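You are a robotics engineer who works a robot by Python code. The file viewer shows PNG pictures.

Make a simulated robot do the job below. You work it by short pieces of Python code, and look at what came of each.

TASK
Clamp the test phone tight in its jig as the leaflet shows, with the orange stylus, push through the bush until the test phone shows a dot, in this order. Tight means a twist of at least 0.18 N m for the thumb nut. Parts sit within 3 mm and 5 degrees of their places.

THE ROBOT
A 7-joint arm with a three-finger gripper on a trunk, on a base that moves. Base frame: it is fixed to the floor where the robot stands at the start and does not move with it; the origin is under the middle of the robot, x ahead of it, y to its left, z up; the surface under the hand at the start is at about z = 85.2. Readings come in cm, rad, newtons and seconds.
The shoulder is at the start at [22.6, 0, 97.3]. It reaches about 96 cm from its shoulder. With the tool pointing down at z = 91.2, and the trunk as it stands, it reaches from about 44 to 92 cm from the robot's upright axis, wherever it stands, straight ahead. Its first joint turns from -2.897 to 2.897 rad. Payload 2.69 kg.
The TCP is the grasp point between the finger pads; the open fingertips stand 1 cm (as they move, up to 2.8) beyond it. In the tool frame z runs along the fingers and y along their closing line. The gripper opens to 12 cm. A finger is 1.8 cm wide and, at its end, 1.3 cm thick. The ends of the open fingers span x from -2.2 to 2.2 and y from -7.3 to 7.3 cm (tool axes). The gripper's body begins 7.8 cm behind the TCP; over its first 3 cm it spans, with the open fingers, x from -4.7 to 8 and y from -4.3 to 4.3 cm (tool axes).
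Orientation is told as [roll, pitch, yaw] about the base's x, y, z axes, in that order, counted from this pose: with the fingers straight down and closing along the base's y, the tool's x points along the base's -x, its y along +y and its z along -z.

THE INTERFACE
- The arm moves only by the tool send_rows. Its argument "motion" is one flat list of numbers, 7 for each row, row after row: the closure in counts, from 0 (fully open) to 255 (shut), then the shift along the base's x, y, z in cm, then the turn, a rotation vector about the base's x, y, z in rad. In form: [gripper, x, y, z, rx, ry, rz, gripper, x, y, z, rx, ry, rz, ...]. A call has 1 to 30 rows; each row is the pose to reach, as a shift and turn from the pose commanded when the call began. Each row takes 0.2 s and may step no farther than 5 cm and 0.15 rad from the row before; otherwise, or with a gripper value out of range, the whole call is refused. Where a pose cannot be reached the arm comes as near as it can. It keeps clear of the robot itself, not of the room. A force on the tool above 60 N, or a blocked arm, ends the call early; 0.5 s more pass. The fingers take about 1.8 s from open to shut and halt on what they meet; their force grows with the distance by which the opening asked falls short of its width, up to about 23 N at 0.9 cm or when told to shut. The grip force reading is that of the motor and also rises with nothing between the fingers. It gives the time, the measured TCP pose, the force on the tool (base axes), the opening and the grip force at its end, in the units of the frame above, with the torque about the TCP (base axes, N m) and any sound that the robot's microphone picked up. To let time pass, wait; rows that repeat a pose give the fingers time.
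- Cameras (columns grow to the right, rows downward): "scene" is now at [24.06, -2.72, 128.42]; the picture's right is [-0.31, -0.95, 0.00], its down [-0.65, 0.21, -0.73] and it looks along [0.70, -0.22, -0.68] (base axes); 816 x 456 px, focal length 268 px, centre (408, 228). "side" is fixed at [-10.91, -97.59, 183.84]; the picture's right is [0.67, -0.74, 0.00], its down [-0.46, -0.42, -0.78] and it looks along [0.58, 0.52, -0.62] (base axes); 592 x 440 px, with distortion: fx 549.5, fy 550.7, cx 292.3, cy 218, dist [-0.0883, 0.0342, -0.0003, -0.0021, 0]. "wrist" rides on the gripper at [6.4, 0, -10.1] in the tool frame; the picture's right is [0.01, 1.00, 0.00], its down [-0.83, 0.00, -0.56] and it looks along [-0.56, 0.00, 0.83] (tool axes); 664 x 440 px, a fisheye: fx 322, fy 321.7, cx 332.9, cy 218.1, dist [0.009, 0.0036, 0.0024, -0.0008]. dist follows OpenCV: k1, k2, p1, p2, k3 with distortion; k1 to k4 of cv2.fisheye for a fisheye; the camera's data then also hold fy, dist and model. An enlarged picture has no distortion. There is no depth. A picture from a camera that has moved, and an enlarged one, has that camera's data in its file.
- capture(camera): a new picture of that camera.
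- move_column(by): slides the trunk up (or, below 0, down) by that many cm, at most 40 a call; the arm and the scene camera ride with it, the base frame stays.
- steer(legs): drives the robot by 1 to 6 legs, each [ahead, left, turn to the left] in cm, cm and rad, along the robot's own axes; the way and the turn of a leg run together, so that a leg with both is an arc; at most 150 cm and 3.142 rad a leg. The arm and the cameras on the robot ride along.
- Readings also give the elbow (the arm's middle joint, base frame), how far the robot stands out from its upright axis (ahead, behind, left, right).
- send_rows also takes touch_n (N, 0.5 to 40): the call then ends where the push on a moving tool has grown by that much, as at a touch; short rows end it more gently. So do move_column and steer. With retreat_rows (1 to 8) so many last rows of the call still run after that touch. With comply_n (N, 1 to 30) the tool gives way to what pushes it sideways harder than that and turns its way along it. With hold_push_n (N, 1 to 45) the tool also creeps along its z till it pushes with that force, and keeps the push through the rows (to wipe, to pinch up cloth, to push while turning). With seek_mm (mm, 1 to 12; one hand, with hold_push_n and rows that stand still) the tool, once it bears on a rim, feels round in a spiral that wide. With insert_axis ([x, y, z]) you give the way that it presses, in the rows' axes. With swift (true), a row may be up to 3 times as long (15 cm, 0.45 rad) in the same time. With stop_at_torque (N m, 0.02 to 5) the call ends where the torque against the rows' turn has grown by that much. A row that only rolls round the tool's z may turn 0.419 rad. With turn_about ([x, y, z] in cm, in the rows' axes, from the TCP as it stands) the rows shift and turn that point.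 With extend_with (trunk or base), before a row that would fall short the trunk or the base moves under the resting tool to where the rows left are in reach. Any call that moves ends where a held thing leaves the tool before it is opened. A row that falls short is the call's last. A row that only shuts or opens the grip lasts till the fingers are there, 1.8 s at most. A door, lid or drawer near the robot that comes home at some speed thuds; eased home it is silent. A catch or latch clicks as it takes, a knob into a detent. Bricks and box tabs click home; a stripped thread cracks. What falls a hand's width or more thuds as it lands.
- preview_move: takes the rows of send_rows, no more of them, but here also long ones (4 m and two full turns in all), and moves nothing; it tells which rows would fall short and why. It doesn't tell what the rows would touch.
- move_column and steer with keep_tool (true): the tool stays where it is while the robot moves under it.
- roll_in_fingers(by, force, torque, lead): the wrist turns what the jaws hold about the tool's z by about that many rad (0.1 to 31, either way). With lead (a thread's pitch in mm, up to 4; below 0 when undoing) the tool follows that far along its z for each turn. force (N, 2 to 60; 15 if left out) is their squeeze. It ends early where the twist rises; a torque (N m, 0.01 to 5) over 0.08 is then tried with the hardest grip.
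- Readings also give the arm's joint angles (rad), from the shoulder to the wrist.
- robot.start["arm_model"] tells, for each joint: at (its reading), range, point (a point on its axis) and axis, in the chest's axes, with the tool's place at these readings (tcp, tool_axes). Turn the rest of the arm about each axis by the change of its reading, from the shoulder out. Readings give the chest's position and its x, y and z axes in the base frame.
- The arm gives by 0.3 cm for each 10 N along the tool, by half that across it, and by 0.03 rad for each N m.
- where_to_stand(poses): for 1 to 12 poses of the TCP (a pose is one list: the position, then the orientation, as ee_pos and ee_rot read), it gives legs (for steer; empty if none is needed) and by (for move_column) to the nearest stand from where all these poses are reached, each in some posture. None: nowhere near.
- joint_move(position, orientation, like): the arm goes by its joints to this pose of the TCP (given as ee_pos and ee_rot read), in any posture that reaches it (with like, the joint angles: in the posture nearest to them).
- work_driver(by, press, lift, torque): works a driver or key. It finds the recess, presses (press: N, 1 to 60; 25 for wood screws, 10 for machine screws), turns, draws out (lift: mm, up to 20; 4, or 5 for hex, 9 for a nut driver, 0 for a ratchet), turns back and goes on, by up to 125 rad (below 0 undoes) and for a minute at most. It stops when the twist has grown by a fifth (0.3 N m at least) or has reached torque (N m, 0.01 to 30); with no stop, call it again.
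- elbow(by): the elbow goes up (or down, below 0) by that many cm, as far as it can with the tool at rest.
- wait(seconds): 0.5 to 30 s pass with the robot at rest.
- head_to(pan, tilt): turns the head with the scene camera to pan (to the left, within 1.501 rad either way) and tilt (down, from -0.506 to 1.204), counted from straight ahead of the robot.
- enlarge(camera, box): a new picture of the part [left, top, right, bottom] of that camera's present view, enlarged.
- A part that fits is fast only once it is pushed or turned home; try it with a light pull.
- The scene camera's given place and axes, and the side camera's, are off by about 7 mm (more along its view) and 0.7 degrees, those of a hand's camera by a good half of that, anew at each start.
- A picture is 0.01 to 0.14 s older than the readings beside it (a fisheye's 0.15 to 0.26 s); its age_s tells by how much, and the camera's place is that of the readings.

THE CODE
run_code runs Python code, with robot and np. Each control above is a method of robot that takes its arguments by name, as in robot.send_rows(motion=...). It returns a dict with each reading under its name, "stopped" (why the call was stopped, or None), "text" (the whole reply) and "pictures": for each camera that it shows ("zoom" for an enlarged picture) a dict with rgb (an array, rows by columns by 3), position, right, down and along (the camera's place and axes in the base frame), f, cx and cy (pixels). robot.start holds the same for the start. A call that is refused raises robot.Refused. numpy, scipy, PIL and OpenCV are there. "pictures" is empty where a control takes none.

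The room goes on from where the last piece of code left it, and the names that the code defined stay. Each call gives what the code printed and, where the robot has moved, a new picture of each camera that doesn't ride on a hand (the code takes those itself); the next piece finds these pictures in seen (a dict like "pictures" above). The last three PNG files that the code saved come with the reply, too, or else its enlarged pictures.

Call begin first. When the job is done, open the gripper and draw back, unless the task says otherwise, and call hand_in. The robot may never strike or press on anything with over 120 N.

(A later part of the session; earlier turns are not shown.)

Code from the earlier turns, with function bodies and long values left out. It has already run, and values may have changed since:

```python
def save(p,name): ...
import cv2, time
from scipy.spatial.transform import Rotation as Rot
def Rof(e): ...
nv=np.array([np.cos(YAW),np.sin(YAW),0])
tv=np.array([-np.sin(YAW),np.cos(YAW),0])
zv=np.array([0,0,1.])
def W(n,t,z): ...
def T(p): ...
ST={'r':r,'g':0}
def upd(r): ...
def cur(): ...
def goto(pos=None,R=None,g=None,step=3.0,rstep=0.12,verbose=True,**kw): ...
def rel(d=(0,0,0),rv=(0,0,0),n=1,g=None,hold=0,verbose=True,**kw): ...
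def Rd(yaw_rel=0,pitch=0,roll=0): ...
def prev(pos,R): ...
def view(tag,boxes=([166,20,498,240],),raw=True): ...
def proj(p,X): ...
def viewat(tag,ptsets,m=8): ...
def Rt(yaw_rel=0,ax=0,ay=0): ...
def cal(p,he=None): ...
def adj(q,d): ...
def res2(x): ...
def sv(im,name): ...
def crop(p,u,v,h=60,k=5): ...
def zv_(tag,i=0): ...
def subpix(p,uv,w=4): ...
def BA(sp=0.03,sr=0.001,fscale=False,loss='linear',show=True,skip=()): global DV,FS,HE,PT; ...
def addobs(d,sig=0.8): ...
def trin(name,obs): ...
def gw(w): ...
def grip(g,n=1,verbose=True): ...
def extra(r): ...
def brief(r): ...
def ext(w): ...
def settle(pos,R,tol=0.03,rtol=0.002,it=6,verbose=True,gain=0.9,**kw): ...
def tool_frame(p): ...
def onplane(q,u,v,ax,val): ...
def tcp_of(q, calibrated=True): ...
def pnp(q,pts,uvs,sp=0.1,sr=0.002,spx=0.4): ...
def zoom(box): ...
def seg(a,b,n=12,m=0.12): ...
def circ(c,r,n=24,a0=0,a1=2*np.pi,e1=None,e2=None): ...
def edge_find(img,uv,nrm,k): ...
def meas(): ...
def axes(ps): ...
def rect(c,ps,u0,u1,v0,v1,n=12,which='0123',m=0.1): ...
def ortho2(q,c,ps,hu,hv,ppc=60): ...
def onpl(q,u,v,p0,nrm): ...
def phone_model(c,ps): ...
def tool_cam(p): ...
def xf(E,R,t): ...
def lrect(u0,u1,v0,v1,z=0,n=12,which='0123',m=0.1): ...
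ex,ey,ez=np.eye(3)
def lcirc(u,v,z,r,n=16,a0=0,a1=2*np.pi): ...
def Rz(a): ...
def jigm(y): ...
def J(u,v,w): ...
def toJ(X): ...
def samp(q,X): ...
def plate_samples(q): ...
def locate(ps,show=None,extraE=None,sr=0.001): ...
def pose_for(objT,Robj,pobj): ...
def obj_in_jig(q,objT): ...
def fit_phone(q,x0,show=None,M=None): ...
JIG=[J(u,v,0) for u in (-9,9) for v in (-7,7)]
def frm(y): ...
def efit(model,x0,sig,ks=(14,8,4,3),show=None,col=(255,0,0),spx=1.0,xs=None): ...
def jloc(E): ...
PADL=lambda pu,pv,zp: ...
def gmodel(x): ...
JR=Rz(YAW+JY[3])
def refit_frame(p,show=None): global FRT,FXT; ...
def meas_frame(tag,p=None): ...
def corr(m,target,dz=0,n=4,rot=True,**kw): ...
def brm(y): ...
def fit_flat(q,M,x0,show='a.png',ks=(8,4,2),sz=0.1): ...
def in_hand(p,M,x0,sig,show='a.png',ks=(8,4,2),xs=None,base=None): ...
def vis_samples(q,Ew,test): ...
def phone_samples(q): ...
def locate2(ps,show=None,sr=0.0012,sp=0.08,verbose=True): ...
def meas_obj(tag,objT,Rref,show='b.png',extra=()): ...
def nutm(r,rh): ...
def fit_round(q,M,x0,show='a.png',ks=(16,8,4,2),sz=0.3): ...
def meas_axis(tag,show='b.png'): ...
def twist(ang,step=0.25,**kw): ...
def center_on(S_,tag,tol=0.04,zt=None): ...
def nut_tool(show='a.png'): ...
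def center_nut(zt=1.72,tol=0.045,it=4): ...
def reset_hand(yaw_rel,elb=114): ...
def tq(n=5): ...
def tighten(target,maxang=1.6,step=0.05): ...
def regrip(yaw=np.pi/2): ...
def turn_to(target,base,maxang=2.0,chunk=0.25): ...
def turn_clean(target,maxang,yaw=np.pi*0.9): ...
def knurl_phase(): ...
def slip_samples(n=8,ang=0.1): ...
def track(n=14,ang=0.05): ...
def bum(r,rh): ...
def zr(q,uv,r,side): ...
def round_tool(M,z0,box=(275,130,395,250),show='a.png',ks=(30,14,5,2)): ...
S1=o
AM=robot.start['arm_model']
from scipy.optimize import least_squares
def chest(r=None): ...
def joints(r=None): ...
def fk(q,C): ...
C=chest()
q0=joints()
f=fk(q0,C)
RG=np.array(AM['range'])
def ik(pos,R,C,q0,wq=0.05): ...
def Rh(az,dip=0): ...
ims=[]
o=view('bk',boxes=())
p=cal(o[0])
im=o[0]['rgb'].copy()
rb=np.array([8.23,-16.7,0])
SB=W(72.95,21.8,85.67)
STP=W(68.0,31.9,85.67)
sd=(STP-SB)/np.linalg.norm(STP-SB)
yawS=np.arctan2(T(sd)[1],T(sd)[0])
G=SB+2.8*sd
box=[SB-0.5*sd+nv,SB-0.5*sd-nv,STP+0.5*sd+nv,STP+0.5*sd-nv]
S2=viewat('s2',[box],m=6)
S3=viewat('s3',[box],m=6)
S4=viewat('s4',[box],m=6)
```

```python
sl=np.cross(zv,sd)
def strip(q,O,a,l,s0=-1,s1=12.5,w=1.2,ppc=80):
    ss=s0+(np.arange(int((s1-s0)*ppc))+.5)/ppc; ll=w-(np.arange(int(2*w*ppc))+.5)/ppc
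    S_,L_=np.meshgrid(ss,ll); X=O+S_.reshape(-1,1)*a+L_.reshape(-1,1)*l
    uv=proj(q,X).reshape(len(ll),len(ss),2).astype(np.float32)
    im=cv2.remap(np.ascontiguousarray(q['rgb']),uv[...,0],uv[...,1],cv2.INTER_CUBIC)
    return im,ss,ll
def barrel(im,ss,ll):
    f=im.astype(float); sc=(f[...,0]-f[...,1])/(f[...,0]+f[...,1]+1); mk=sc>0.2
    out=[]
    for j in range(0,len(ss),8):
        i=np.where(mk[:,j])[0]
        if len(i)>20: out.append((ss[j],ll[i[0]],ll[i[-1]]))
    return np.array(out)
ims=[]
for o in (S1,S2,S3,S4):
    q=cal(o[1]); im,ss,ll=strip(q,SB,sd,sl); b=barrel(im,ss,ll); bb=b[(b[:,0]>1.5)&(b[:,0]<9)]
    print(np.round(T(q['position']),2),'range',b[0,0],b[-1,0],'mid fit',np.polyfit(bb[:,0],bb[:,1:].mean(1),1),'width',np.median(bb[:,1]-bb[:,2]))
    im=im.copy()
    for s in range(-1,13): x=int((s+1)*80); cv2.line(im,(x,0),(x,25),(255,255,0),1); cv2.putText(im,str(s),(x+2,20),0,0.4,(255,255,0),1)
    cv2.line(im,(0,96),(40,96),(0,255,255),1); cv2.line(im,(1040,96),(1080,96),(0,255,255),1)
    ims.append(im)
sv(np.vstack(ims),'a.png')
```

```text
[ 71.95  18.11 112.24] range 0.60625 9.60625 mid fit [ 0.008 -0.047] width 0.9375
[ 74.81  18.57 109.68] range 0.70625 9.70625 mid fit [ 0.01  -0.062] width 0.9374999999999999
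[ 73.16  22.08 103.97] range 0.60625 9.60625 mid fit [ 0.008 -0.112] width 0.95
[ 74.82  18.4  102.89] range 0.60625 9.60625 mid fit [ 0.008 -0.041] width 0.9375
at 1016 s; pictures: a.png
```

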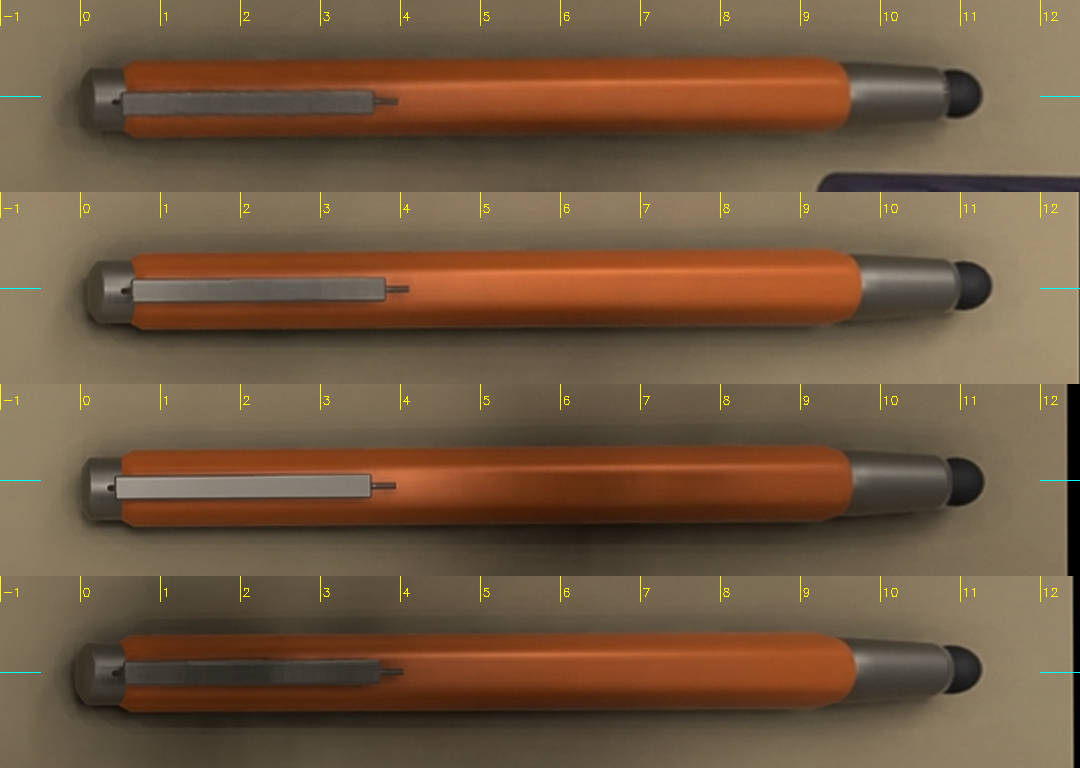

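```python
SB0=SB-0.045*sl; sd0=Rz(0.008)@sd if Rz(0.008).shape==(3,3) else None
yawS0=yawS+0.008; sl0=np.cross(zv,sd0)
G=SB0+2.8*sd0
r=goto(G+4.0*zv,Rd(yawS0),g=gw(2.0),step=1.0)
r=goto(G+3.6*zv,Rd(yawS0),step=0.2)
S5=viewat('s5',[box],m=6); save(S5[1],'a.png')
def sty_meas(p,O,a,l):
    q=cal(p); im,ss,ll=strip(q,O,a,l); b=barrel(im,ss,ll); bb=b[(b[:,0]>1.5)&(b[:,0]<9)]
    pf=np.polyfit(bb[:,0],bb[:,1:].mean(1),1); print('range',b[0,0],b[-1,0],'mid fit',pf,'width',np.median(bb[:,1]-bb[:,2])); return pf,q,im
pf,q,im=sty_meas(S5[1],SB0,sd0,sl0); tp,R=tcp_of(q); print((tp-SB0)@np.stack([sd0,sl0,zv],1))
```

```text
t=1017.6 T=[71.86 24.38 89.69] rot=[-0.006  0.001],2.029 F=[0.0, -0.2, 0.4] tq=[-0.02, 0.01, -0.01] w=1.98 gf=0.0 elb=108.93 
t=1018.7 T=[71.81 24.31 89.25] rot=[ 0.005 -0.001],2.037 F=[-0.1, -1.0, -0.1] tq=[0.0, -0.02, 0.02] w=1.98 gf=0.0 elb=108.89 
range 0.70625 9.80625 mid fit [-0.001 -0.102] width 0.9125000000000001
[ 2.726 -0.032  3.512]
at 1019 s; pictures: scene, side, a.png
```

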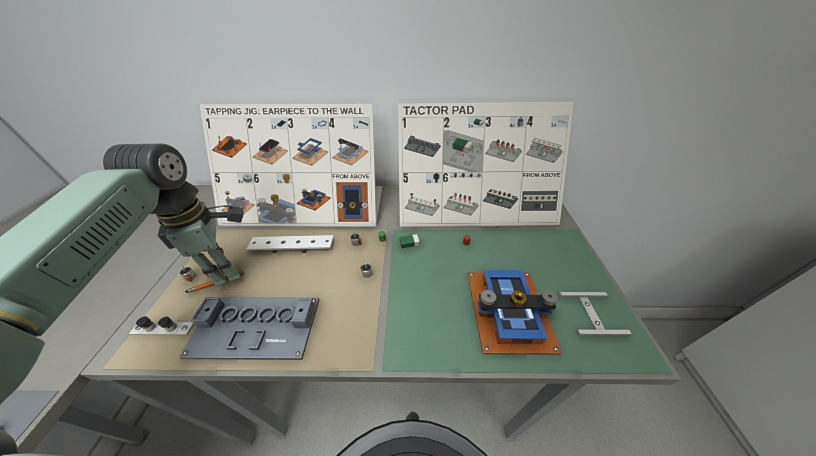

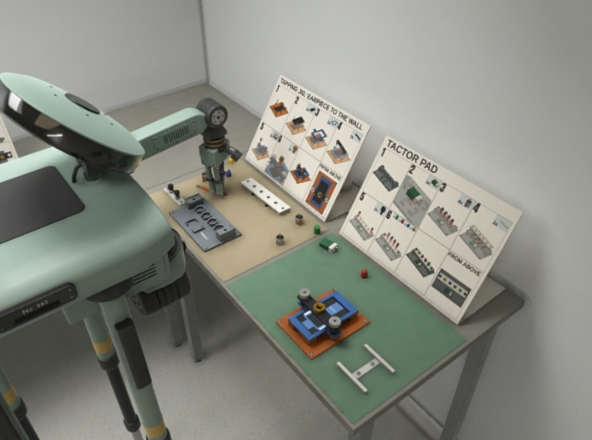

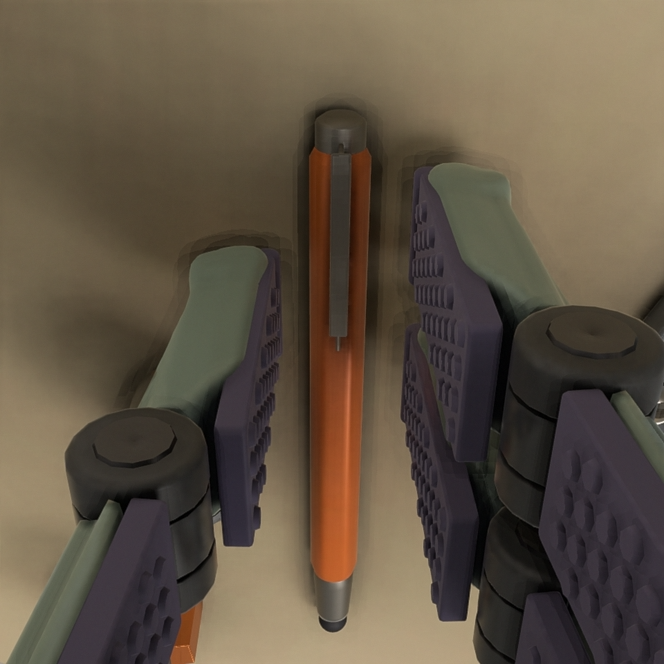

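```python
r=rel(-0.06*sl0-0.8*zv,n=8,touch_n=3)
r=rel(-0.7*zv,n=20,touch_n=2.5)
r=upd(robot.wait(seconds=0.6)); print(brief(r))
S6=viewat('s6',[box],m=6); save(S6[1],'a.png')
pf,q,im=sty_meas(S6[1],SB0,sd0,sl0); tp,R=tcp_of(q); print((tp-SB0)@np.stack([sd0,sl0,zv],1))
```

```text
t=1021.3 T=[71.67 24.23 88.42] rot=[ 0.005 -0.001],2.037 F=[0.4, -0.5, 0.1] tq=[0.0, -0.01, 0.02] w=1.98 gf=0.2 elb=108.23 
t=1025.4 T=[71.87 24.21 88.01] rot=[ 0.005 -0.001],2.037 F=[-0.8, 0.3, -0.3] tq=[0.04, -0.02, 0.05] w=1.98 gf=0.1 elb=108.24 stopped in row 18: the force on the tool changed by as much as was asked; the commanded pose now lies on the row's line, as far along as the tool got
t=1026.0 T=[71.88 24.2  88.01] rot=[ 0.005 -0.001],2.037 F=[-0.71, -0.22, 0.13] tq=[0.0, 0.0, -0.04] w=1.98 gf=0.0 elb=108.16 
range 0.60625 9.80625 mid fit [-0.01   0.037] width 0.9124999999999999
[2.732 0.027 2.272]
at 1027 s; pictures: scene, side, a.png
```

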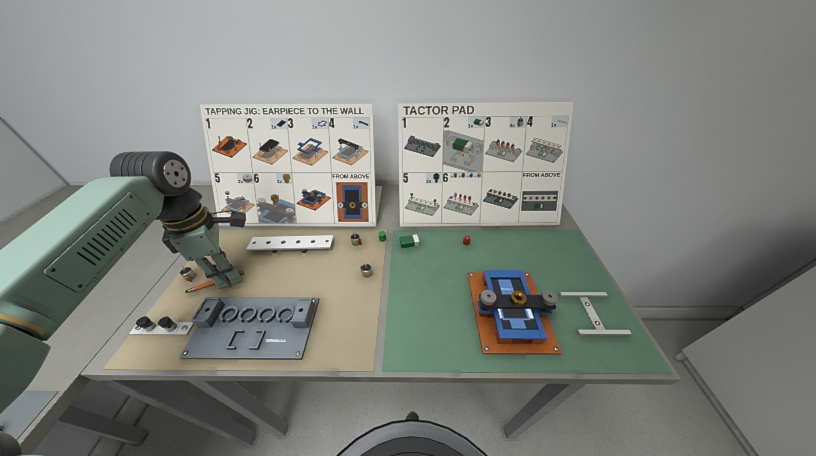

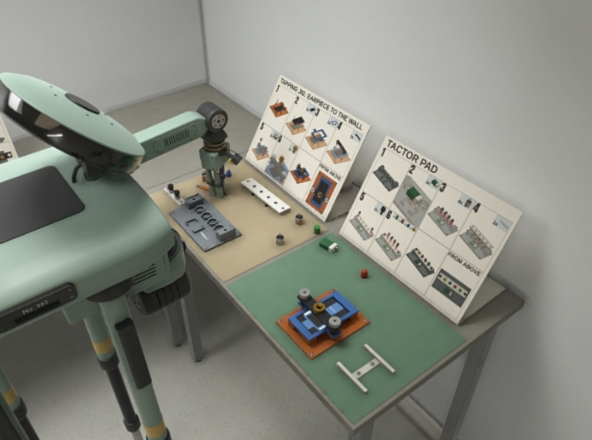

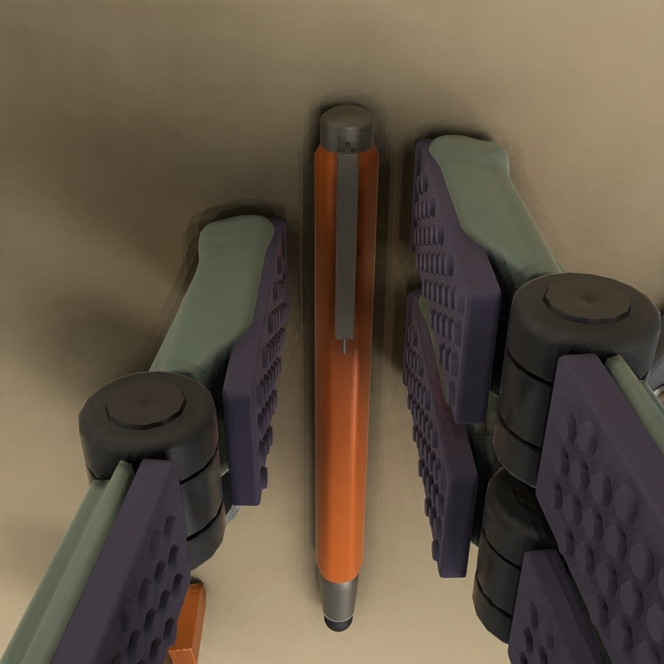

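```python
GP=cur()
r=grip(gw(1.3),2); r=grip(gw(0.7),2); r=grip(gw(0.35),2); r=grip(255,3)
S7=viewat('s7',[box],m=6)
r=rel(1.0*zv,n=5); r=rel(4*zv,n=5)
def sbox():
    tp,R=cur(); return [tp+R@np.array(v) for v in ([3.5,1,2.3],[3.5,-1,2.3],[-9,1,2.3],[-9,-1,2.3])]
S8=viewat('s8',[sbox()],m=6)
sv(np.hstack([S7[1]['rgb'],S8[1]['rgb']]),'a.png')
```

```text
t=1027.6 T=[71.88 24.2  88.01] rot=[ 0.005 -0.001],2.037 F=[-0.03, 0.12, 0.33] tq=[0.0, 0.02, -0.03] w=1.29 gf=0.1 elb=108.16 
t=1028.4 T=[71.88 24.2  88.01] rot=[ 0.005 -0.001],2.037 F=[-0.03, 0.15, 0.01] tq=[0.04, 0.02, 0.0] w=0.98 gf=4.9 elb=108.16 
t=1029.2 T=[71.88 24.2  88.01] rot=[ 0.005 -0.001],2.037 F=[0.02, 0.14, 0.08] tq=[-0.02, 0.0, -0.01] w=0.98 gf=13.7 elb=108.33 
t=1030.0 T=[71.88 24.2  88.  ] rot=[ 0.005 -0.001],2.037 F=[-0.09, 0.14, -0.13] tq=[-0.02, 0.0, 0.0] w=0.98 gf=22.6 elb=108.33 
t=1032.1 T=[71.94 24.22 89.02] rot=[ 0.005 -0.001],2.037 F=[-0.6, 0.1, -0.2] tq=[0.04, 0.02, -0.04] w=0.98 gf=23.1 elb=108.7 
t=1033.4 T=[71.75 24.14 93.07] rot=[ 0.005 -0.001],2.037 F=[-0.9, 0.0, -1.1] tq=[0.02, -0.01, 0.01] w=0.98 gf=23.2 elb=110.51
at 1034 s; pictures: scene, side, a.png
```

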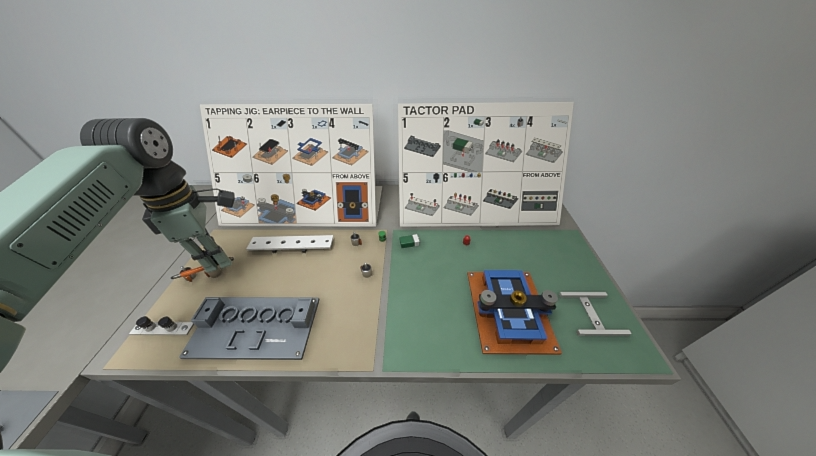

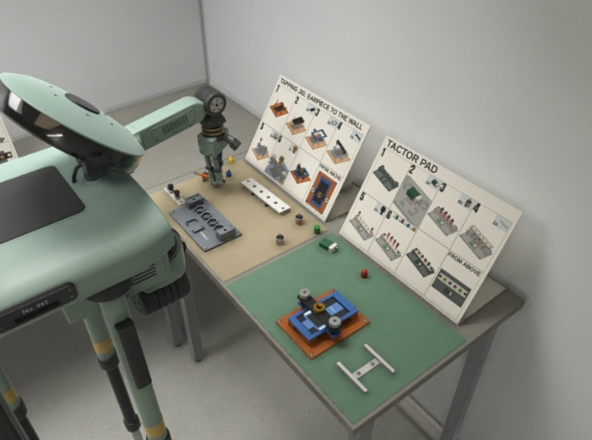

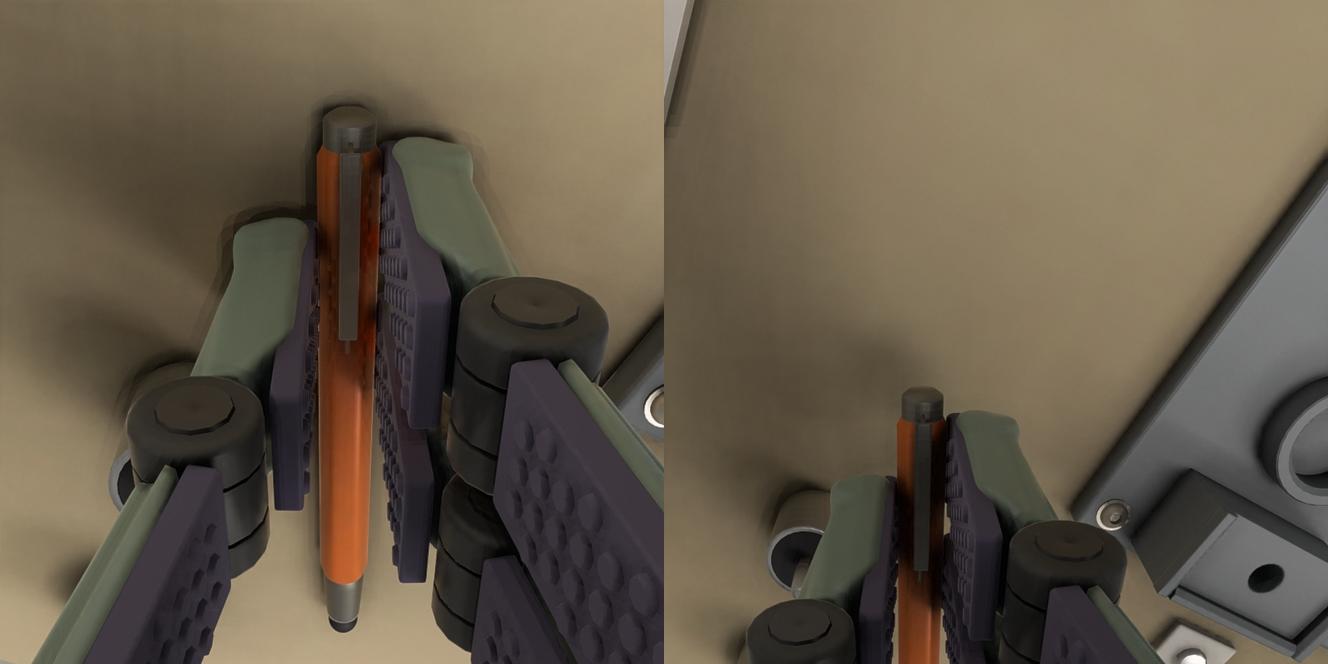

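```python
print(S7[1]['box'],S8[1]['box']); print(np.round(cur()[1],3)); print(proj(S8[0],np.array(sbox())))
S9=view('s9',boxes=(S7[1]['box'],))
sv(np.hstack([S7[1]['rgb'],S9[1]['rgb']]),'a.png'); save(S9[0],'b.png')
```

```text
[304, 93, 361, 326] [276, 0, 452, 253]
[[ 0.093  0.996 -0.005]
 [ 0.996 -0.093 -0.   ]
 [-0.001 -0.005 -1.   ]]
[[283.606 235.384]
 [321.738 247.645]
 [397.644 -26.44 ]
 [445.662  -1.649]]
at 1035 s; pictures: scene, side, a.png, b.png
```

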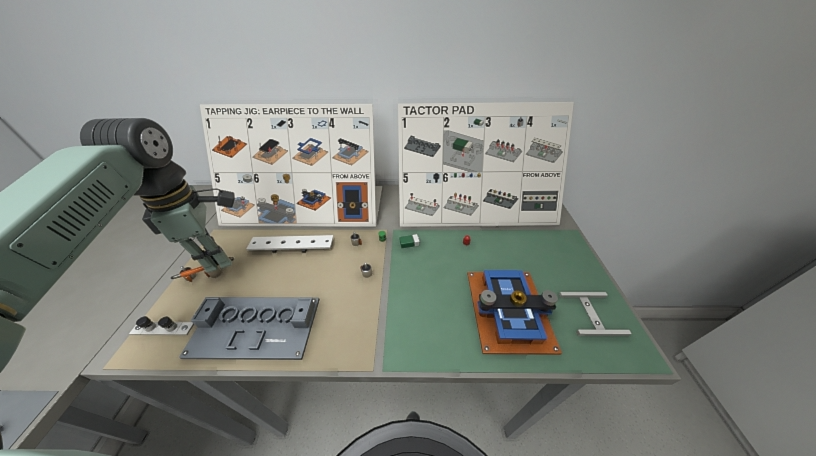

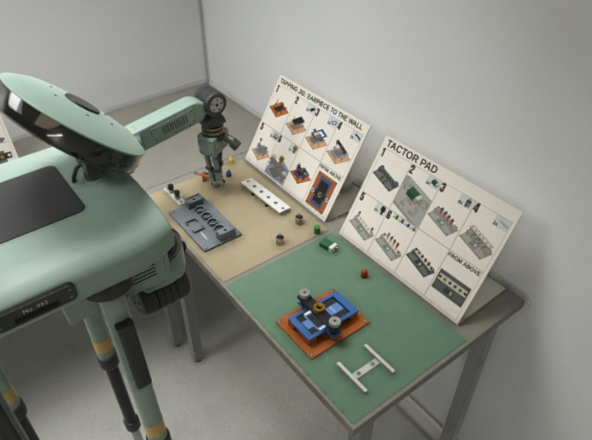

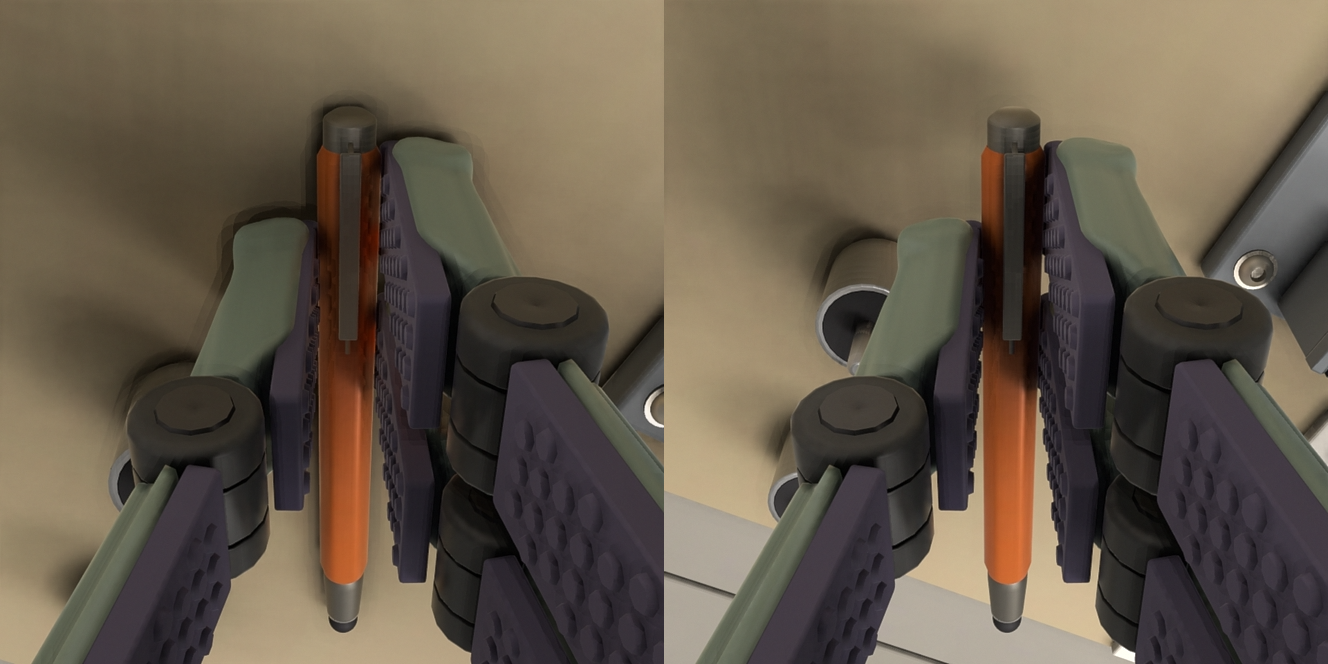

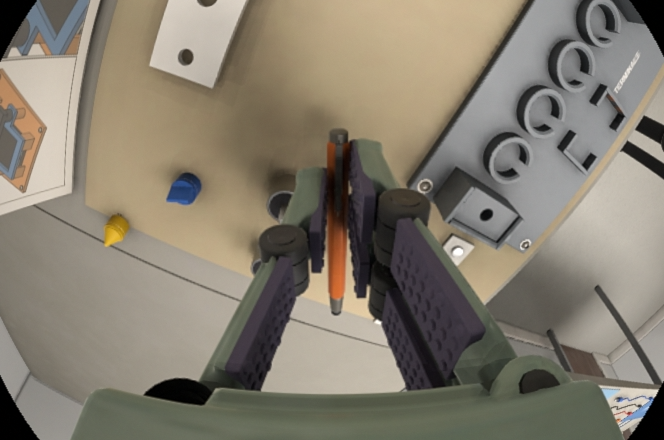

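```python
R0=np.diag([-1.,1,-1])
GP=(S7[1]['ee'][0],Rof(S7[1]['ee'][1]))
print(np.round(cur()[1],3))
# stylus in the tool frame, from the picture taken while it still lay on the mat
q7=cal(S7[1]); tp7,R7=tcp_of(q7)
zmat_tool=GP[0][2]-85.255; print('mat at tool z',zmat_tool)
ZS=zmat_tool-0.43
qt=tool_cam(S9[1])
im,ss,ll=strip(qt,np.array([2.75,0,ZS]),-ex,ey); b=barrel(im,ss,ll); bb=b[(b[:,0]>1.5)&(b[:,0]<9)]
pf=np.polyfit(bb[:,0],bb[:,1:].mean(1),1); print(b[0,0],b[-1,0],pf,np.median(bb[:,1]-bb[:,2]))
im=im.copy()
for s in range(-1,13): x=int((s+1)*80); cv2.line(im,(x,0),(x,25),(255,255,0),1); cv2.putText(im,str(s),(x+2,20),0,0.4,(255,255,0),1)
cv2.line(im,(0,96),(40,96),(0,255,255),1); cv2.line(im,(1040,96),(1080,96),(0,255,255),1)
sv(im,'a.png')
C=chest(); qn=joints(); print(qn)
def path_ik(wps,Cb,qs,n=8):
    q=qs.copy()
    for (pa,Ra),(pb,Rb) in zip(wps[:-1],wps[1:]):
        worst=0
        for s in np.linspace(0,1,n+1)[1:]:
            Rs=Rot.from_rotvec(s*Rot.from_matrix(Rb@Ra.T).as_rotvec()).as_matrix()@Ra
            q,e=ik(pa+(pb-pa)*s,Rs,Cb,q,wq=0.2); worst=max(worst,e)
        pts=fk(q,Cb)[2]; print('  ',np.round(q,2),round(worst,2),'elb',np.round(T(pts[3])),'wr',np.round(T(pts[5])))
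    return q
for back in (12,16,20):
  for az in (-1.4,-1.57):
    print(back,az)
    Cb=(C[0]-back*nv,C[1]); Rf=Rh(az); pf_=J(-1.33,0,10.5)-2.3*Rf[:,2]
    path_ik([(W(66-back,15,106),Rd(2.0)),(W(58,0,106),Rd(np.pi+az)),(W(60,-20,108),Rf),(pf_+8*zv,Rf),(pf_,Rf)],Cb,qn)
```

```text
[[ 0.284 -0.959 -0.005]
 [-0.959 -0.284 -0.   ]
 [-0.001  0.005 -1.   ]]
mat at tool z 2.7450000000000045
0.70625 9.90625 [ 0.001 -0.003] 0.9249999999999999
[-1.59   1.815  1.436  1.531  1.33   1.714  1.131]
12 -1.4
   [-1.5   2.06  1.13  1.87  0.96  1.8   0.85] 0.0 elb [ 27.  16. 120.] wr [ 58.   0. 130.]
   [-1.44  1.17  1.13  2.18  0.61  0.93  0.83] 0.0 elb [29. 18. 89.] wr [ 56.   3. 108.]
   [-1.23  1.23  1.31  2.26  0.81  0.59  0.77] 0.0 elb [36. 16. 90.] wr [ 58.  -9. 104.]
   [-1.3   1.08  1.49  2.25  0.89  0.63  0.93] 0.0 elb [33. 15. 85.] wr [58. -9. 96.]
12 -1.57
   [-1.48  2.03  1.11  1.87  0.98  1.82  1.  ] 0.0 elb [ 28.  16. 119.] wr [ 58.  -0. 130.]
   [-1.35  1.21  1.14  2.06  0.48  1.08  0.95] 0.0 elb [32. 18. 90.] wr [ 60.   4. 108.]
   [-1.14  1.22  1.27  2.12  0.63  0.79  0.95] 0.0 elb [39. 15. 90.] wr [ 62.  -9. 104.]
   [-1.21  1.09  1.43  2.11  0.71  0.83  1.08] 0.0 elb [36. 14. 85.] wr [62. -9. 96.]
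16 -1.4
   [-1.38  2.06  1.2   1.75  1.01  1.8   0.87] 0.0 elb [ 27.  15. 120.] wr [ 58.   0. 130.]
   [-1.34  1.18  1.12  2.06  0.64  0.96  0.85] 0.0 elb [28. 17. 89.] wr [ 56.   3. 108.]
   [-1.14  1.22  1.28  2.13  0.81  0.65  0.81] 0.0 elb [35. 15. 90.] wr [ 58.  -9. 104.]
   [-1.2   1.07  1.42  2.12  0.88  0.69  0.96] 0.0 elb [32. 13. 84.] wr [58. -9. 96.]
16 -1.57
   [-1.37  2.03  1.19  1.75  1.03  1.82  1.03] 0.0 elb [ 27.  15. 119.] wr [ 58.   0. 130.]
   [-1.26  1.22  1.12  1.93  0.5   1.12  0.97] 0.0 elb [31. 17. 90.] wr [ 60.   4. 108.]
   [-1.06  1.22  1.24  1.98  0.64  0.85  0.98] 0.0 elb [37. 13. 90.] wr [ 62.  -9. 104.]
   [-1.11  1.08  1.37  1.97  0.71  0.88  1.1 ] 0.0 elb [35. 12. 85.] wr [62. -9. 96.]
20 -1.4
   [-1.26  2.06  1.27  1.62  1.05  1.81  0.9 ] 0.0 elb [ 26.  14. 119.] wr [ 58.   0. 130.]
   [-1.24  1.19  1.1   1.93  0.65  0.99  0.89] 0.0 elb [28. 16. 90.] wr [ 56.   3. 108.]
   [-1.05  1.21  1.24  1.99  0.81  0.7   0.85] 0.0 elb [33. 13. 90.] wr [ 58.  -9. 104.]
   [-1.1   1.06  1.36  1.99  0.86  0.74  0.99] 0.0 elb [31. 12. 84.] wr [58. -9. 96.]
20 -1.57
   [-1.26  2.04  1.25  1.62  1.07  1.83  1.06] 0.0 elb [ 26.  14. 119.] wr [ 58.   0. 130.]
   [-1.16  1.23  1.1   1.79  0.52  1.16  1.  ] 0.0 elb [30. 15. 91.] wr [ 60.   4. 108.]
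   [-0.97  1.22  1.2   1.84  0.64  0.91  1.01] 0.0 elb [36. 11. 90.] wr [ 62.  -9. 104.]
   [-1.01  1.09  1.31  1.83  0.7   0.94  1.13] 0.0 elb [34. 10. 85.] wr [62. -9. 96.]
at 1035 s; pictures: a.png
```

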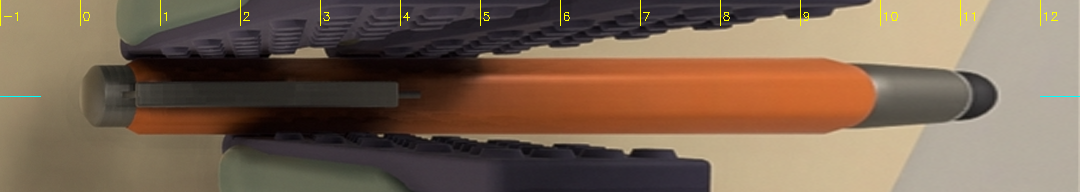

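```python
r=goto(W(69,22,104),Rd(yawS0),step=2.0)
r=upd(robot.steer(legs=[[-18,0,0]])); print(r['text'])
```

```text
t=1036.7 T=[ 69.14  22.07 104.18] rot=[0.005 0.   ],2.037 F=[-0.5, -1.0, 0.4] tq=[-0.03, -0.02, 0.0] w=0.98 gf=22.9 elb=116.07 
t: 1038.4
ee_pos: [53.85, 12.64, 103.96]
ee_rot: [0.005, -0.001, 1.857]
contact_force: [-0.4, -0.7, -0.1]
torque: [-0.01, 0.0, 0.0]
width: 0.98
grip_force: 23.5
joint angles: [-1.625, 1.958, 1.288, 1.489, 1.19, 1.868, 1.127]
elbow: [19.94, 14.67, 116.34]
trunk travel left (down, up): [-59.2, 2.1]
robot x, y, heading: [-9.82, -13.39, -0.178]
stands out: [63.2, 30.6, 42.7, 30.6]
chest position: [2.42, -15.78, 101.51]
chest axes: [[0.9838, -0.1793, 0.0002], [0.1793, 0.9838, 0.0], [-0.0002, 0.0, 1.0]]
head pan, tilt: [0.0, 0.75]
at 1038 s; pictures: scene, side
```

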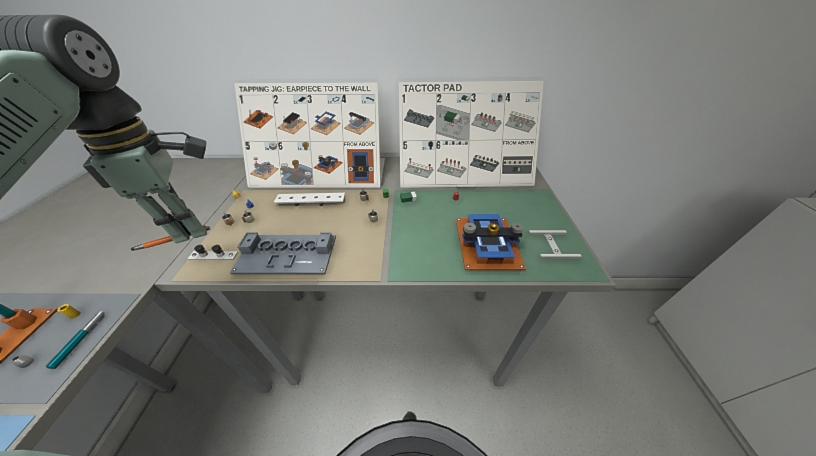

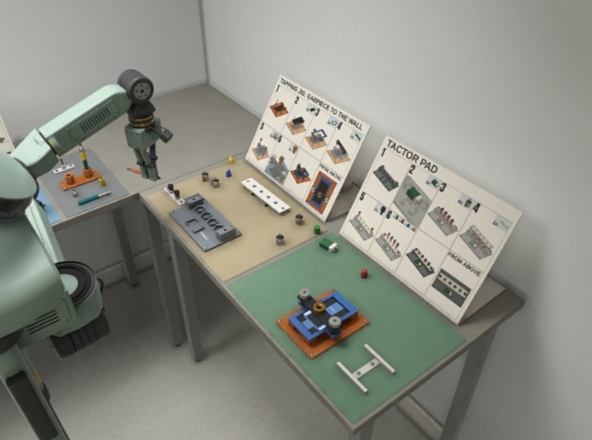

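```python
AZ=-1.57
r=goto(W(56,0,106),Rd(np.pi+AZ)); print(joints())
Rf=Rh(AZ)
def slerp(Ra,Rb,s): return Rot.from_rotvec(s*Rot.from_matrix(Rb@Ra.T).as_rotvec()).as_matrix()@Ra
Ra=Rd(np.pi+AZ)
print(prev(W(60,-22,110),Rf)['text'])
for s in (0.34,0.67,1.0):
    r=goto(W(56+4*s,-22*s,106+4*s),slerp(Ra,Rf,s),rstep=0.08); print(joints(),np.round(T(r['elbow'])))
    if r['stopped']: break
    if r['elbow'][2]<105:
        r=upd(robot.elbow(by=float(110-r['elbow'][2]))); print('elbow',brief(r),joints())
```

```text
t=1040.6 T=[ 56.14  -0.1  106.32] rot=[0.004 0.   ],1.577 F=[-0.1, -0.2, 0.0] tq=[0.01, 0.02, -0.02] w=0.98 gf=22.9 elb=117.66 
[-1.344  2.009  1.171  1.733  1.051  1.855  1.009]
every row is in reach
t=1042.6 T=[ 57.27  -7.35 107.12] rot=[-0.007  0.531],1.567 F=[0.0, 0.3, -0.3] tq=[0.0, -0.02, 0.01] w=0.98 gf=23.2 elb=110.9 
[-1.3    1.796  1.087  1.688  0.805  1.707  0.925] [ 28.  18. 111.]
t=1044.6 T=[ 58.65 -14.68 108.73] rot=[-0.005  1.055],1.566 F=[0.4, 0.6, 0.7] tq=[0.02, -0.01, 0.0] w=0.98 gf=22.6 elb=102.5 
[-1.244  1.541  1.056  1.747  0.635  1.438  0.874] [ 30.  18. 102.]
elbow t=1045.7 T=[ 58.67 -14.65 108.68] rot=[-0.005  1.054],1.567 F=[-0.5, 0.2, -0.3] tq=[-0.03, 0.01, -0.05] w=0.98 gf=22.6 elb=109.28  [-1.339  1.754  1.241  1.744  0.403  1.325  1.077]
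t=1047.6 T=[ 60.   -22.1  109.99] rot=[3.12  1.569],-1.588 F=[-0.3, 0.2, 0.2] tq=[-0.02, 0.01, -0.02] w=0.98 gf=23.5 elb=97.67 
[-1.241  1.44   1.25   1.869  0.264  1.004  1.161] [30. 18. 98.]
elbow t=1048.9 T=[ 60.04 -22.09 110.01] rot=[2.766 1.569],-1.942 F=[0.9, -0.7, -0.5] tq=[-0.01, -0.03, -0.02] w=0.98 gf=23.1 elb=109.76  [-1.307  1.801  1.52   1.866 -0.25   1.004  1.593]
at 1049 s; pictures: scene, side
```

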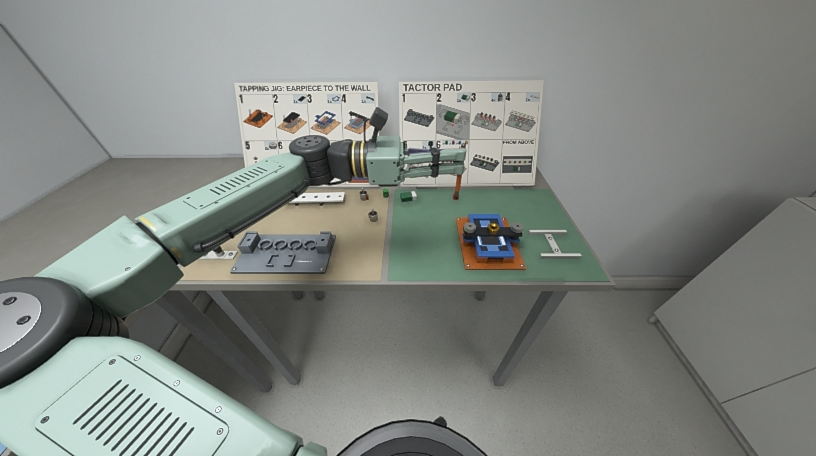

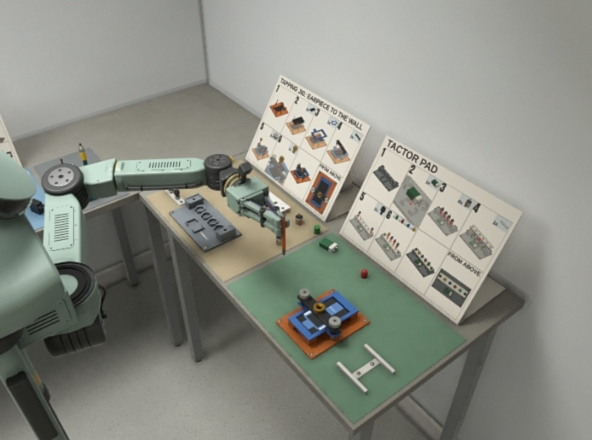

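```python
TIP=np.array([-8.55,0.0,ZS]); BT=J(-1.33,0.0,6.02)
def tcp_for(tip,R): return tip-R@TIP
r=goto(tcp_for(BT+7*zv,Rf),Rf,step=2.0)
r=goto(tcp_for(BT+3*zv,Rf),Rf,step=1.0); print(joints(),np.round(T(r['elbow'])))
o=viewat('i1',[JIG],m=6)
save(o[0],'a.png'); qs=locate2(o[1:2],show='b.png')
tp,Rq=tcp_of(qs[0]); print('tip',toJ(tp+Rq@TIP),'axis',JR.T@Rq[:,0])
def ext_zoom(cam,pts,m=4):
    p=robot.capture(camera=cam)['pictures'][cam]; uv=proj(p,np.array(pts)); lo=uv.min(0)-m; hi=uv.max(0)+m
    return robot.enlarge(camera=cam,box=[int(lo[0]),int(lo[1]),int(hi[0])+1,int(hi[1])+1])['pictures']['zoom']
ZP=[J(-6,-7,2),J(4,7,2),J(-6,7,2),J(4,-7,2),J(-1.3,0,22)]
e1=ext_zoom('scene',ZP); e2=ext_zoom('side',ZP)
print(e1['rgb'].shape,e2['rgb'].shape)
h=min(e1['rgb'].shape[0],e2['rgb'].shape[0]); sv(np.hstack([e1['rgb'][:h],e2['rgb'][:h]]),'c.png')
```

```text
t=1050.5 T=[ 62.2  -32.34 107.36] rot=[2.839 1.568],-1.874 F=[-0.5, -0.3, 0.0] tq=[-0.02, -0.02, 0.06] w=0.98 gf=23.2 elb=108.55 
t=1052.2 T=[ 62.49 -32.19 103.49] rot=[0.02  1.563],1.592 F=[0.1, -1.0, -0.3] tq=[0.01, 0.01, 0.03] w=0.98 gf=23.3 elb=106.46 
[-1.084  1.705  1.616  1.894 -0.192  0.768  1.686] [ 35.  15. 106.]
locate2 [11, 25] med=0.16 inl=1.00 d [ 0.058 -0.09   0.12 ] [-0.843 -0.243  0.18 ]
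tip [-1.288 -0.048  9.179] axis [ 0.    -0.008  1.   ]
(456, 816, 3) (444, 592, 3)
at 1053 s; pictures: scene, side, a.png, b.png, c.png
```

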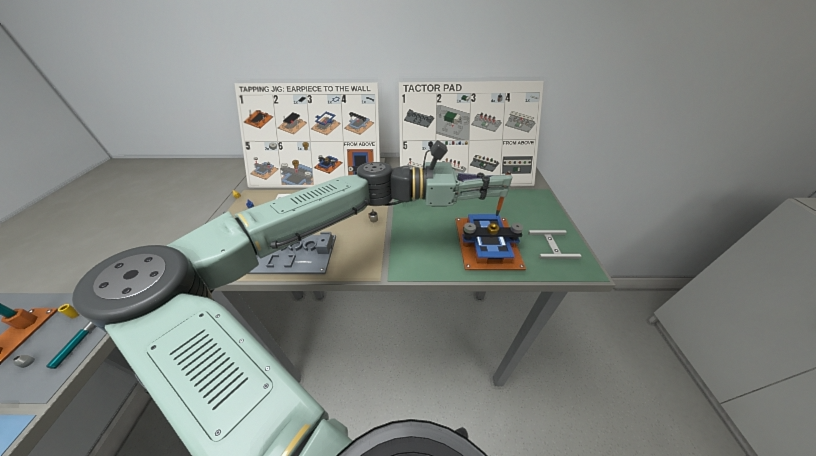

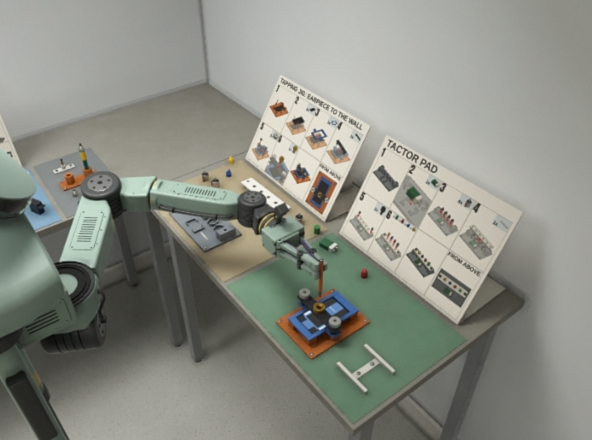

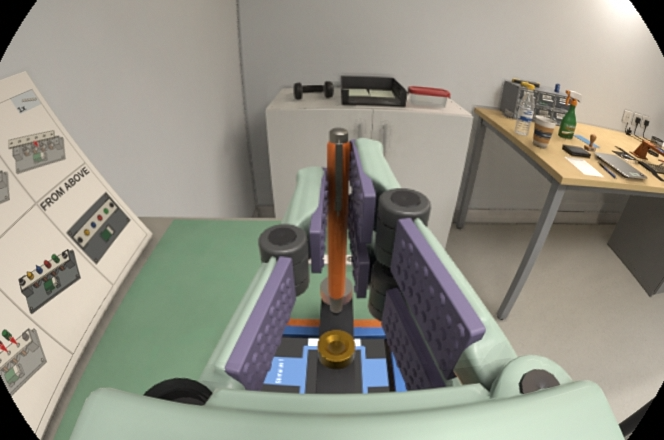

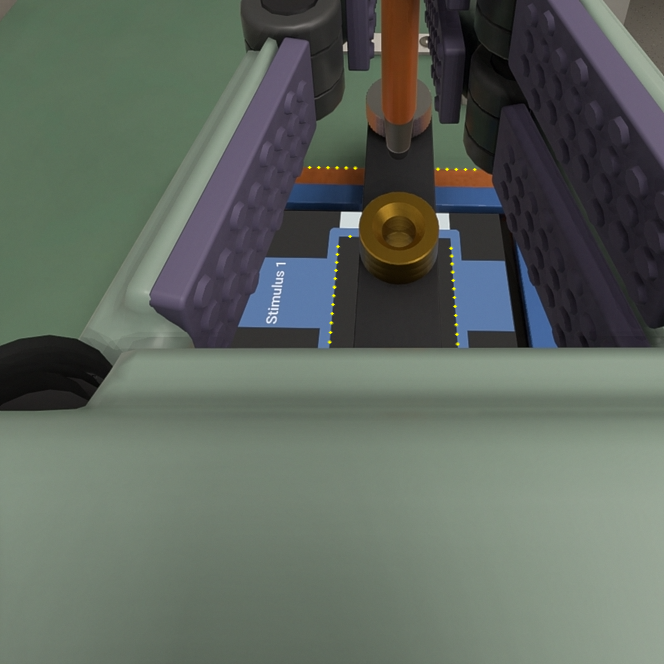

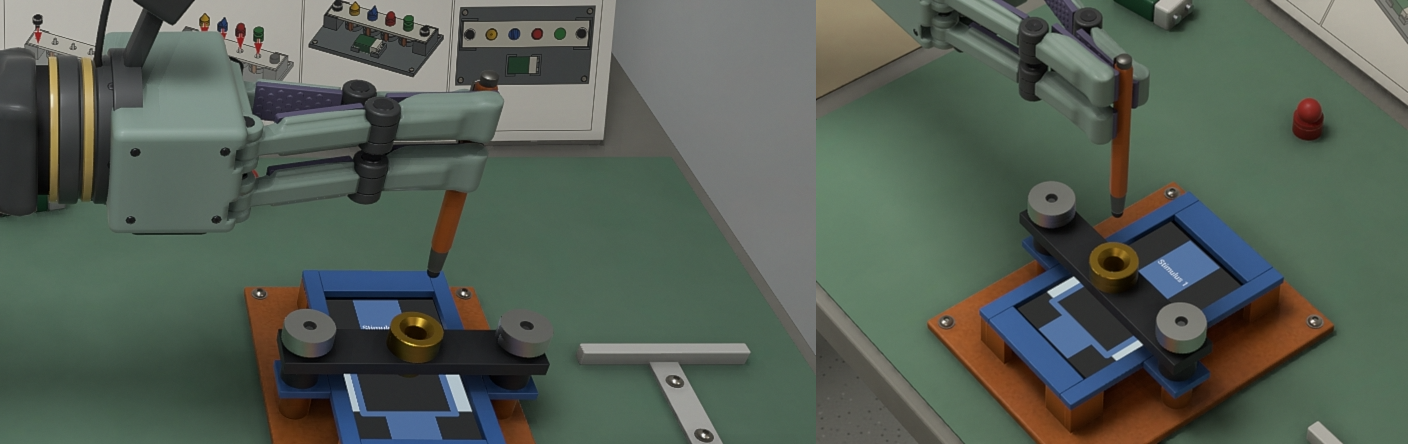

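```python
r=rel(-2.1*zv,n=7)
def tri_look(tag,z1=15):
    pts=[J(-3,-1.7,2),J(0.4,1.7,2),J(-3,1.7,2),J(0.4,-1.7,2),J(-1.3,0,z1)]
    o=viewat(tag,[pts],m=4)
    return cal(o[1]),ext_zoom('scene',pts,3),ext_zoom('side',pts,3)
def axis_check(ps,show='a.png'):
    rows=[];ims=[]
    for p in ps:
        # register the camera on the bush's top (small turn of the camera)
        M=np.vstack([circ(BT,1.25,28),circ(BT,0.85,20)])
        f_=p['rgb'].astype(float); br=(f_[...,0]>60)&(f_[...,1]>0.62*f_[...,0])&(f_[...,1]<0.88*f_[...,0])&(f_[...,2]<0.45*f_[...,0])
        br=cv2.morphologyEx(br.astype(np.uint8),cv2.MORPH_OPEN,np.ones((3,3),np.uint8))>0
        yy,xx=np.where(br); c=np.array([np.median(xx),np.median(yy)]); c0=proj(p,BT-0.4*zv)[0]
        def mk(x): q=dict(p); q['cx']=p['cx']+x[0]; q['cy']=p['cy']+x[1]; return q
        x,info=efit(lambda x:[(mk(x),M)],c-c0,np.array([20.,20.]),ks=(12,6,3),show=None); q=mk(x)
        orr=((f_[...,0]-f_[...,1])/(f_[...,0]+f_[...,1]+1)>0.27)&(f_[...,0]>50)
        tp,Rq=cur(); pts=[]
        for s in np.linspace(2.3,5.6,14):
            u=proj(q,tp+Rq@(TIP+s*ex))[0]; v=int(round(u[1]))
            if not 0<=v<orr.shape[0]: continue
            wpx=np.linalg.norm(proj(q,tp+Rq@(TIP+s*ex)+np.array(q['right'])*0.95)[0]-u)
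            row=orr[v]; lab=np.diff(np.r_[0,row.astype(int),0]); st=np.where(lab==1)[0]; en=np.where(lab==-1)[0]
            cand=[(abs((a+b-1)/2-u[0]),(a+b-1)/2) for a,b in zip(st,en) if 0.75*wpx<b-a<1.25*wpx]
            if cand and min(cand)[0]<wpx: pts.append((min(cand)[1],v))
        im=q['rgb'].copy()
        for u in list(proj(q,M[:,:3]))+pts: cv2.circle(im,(int(u[0]),int(u[1])),1,(0,255,255),-1)
        u=proj(q,np.array([BT,BT+9*zv])); cv2.line(im,tuple(u[0].astype(int)),tuple(u[1].astype(int)),(255,255,255),1)
        ims.append(cv2.resize(im,(int(im.shape[1]*500/im.shape[0]),500))); rows.append((q,np.array(pts))); print(info,x,len(pts))
    def res(x):
        out=[]
        for q,pts in rows:
            if len(pts)<2: continue
            a=proj(q,np.array([BT+JR@np.array([x[0],x[1],0]),BT+JR@np.array([x[0]+6*x[2],x[1]+6*x[3],6])])); d=a[1]-a[0]; L=np.linalg.norm(d); d/=L
            out.append(((pts-a[0])@np.array([-d[1],d[0]]))/(q['f']/np.linalg.norm(BT-q['position'])))
        ax=JR.T@cur()[1][:,0]
        return np.r_[np.concatenate(out)/0.02,(x[2]-ax[0])/0.015,(x[3]-ax[1])/0.015]
    s=least_squares(res,np.zeros(4),loss='soft_l1'); print('axis at bush top (u,v), slope',s.x,'rms',np.sqrt((s.fun**2).mean())*0.02)
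    sv(np.hstack([im[:,max(0,im.shape[1]//2-200):im.shape[1]//2+200] for im in ims]),show); return s.x
L1=tri_look('i2',z1=13.5); ax=axis_check(L1)
```

```text
t=1054.7 T=[ 62.55 -32.07 101.41] rot=[0.089 1.565],1.661 F=[0.5, -0.5, 0.4] tq=[0.0, 0.01, 0.0] w=0.98 gf=22.7 elb=105.15 
n=48/48 med=0.89 inl=0.58 [-3.27 11.28] 14
n=48/48 med=0.29 inl=0.67 [ 1.536 35.152] 12
n=48/48 med=0.40 inl=0.67 [18.478 30.354] 14
axis at bush top (u,v), slope [ 0.154  0.039  0.004 -0.003] rms 0.008860828594183634
at 1056 s; pictures: scene, side, a.png
```

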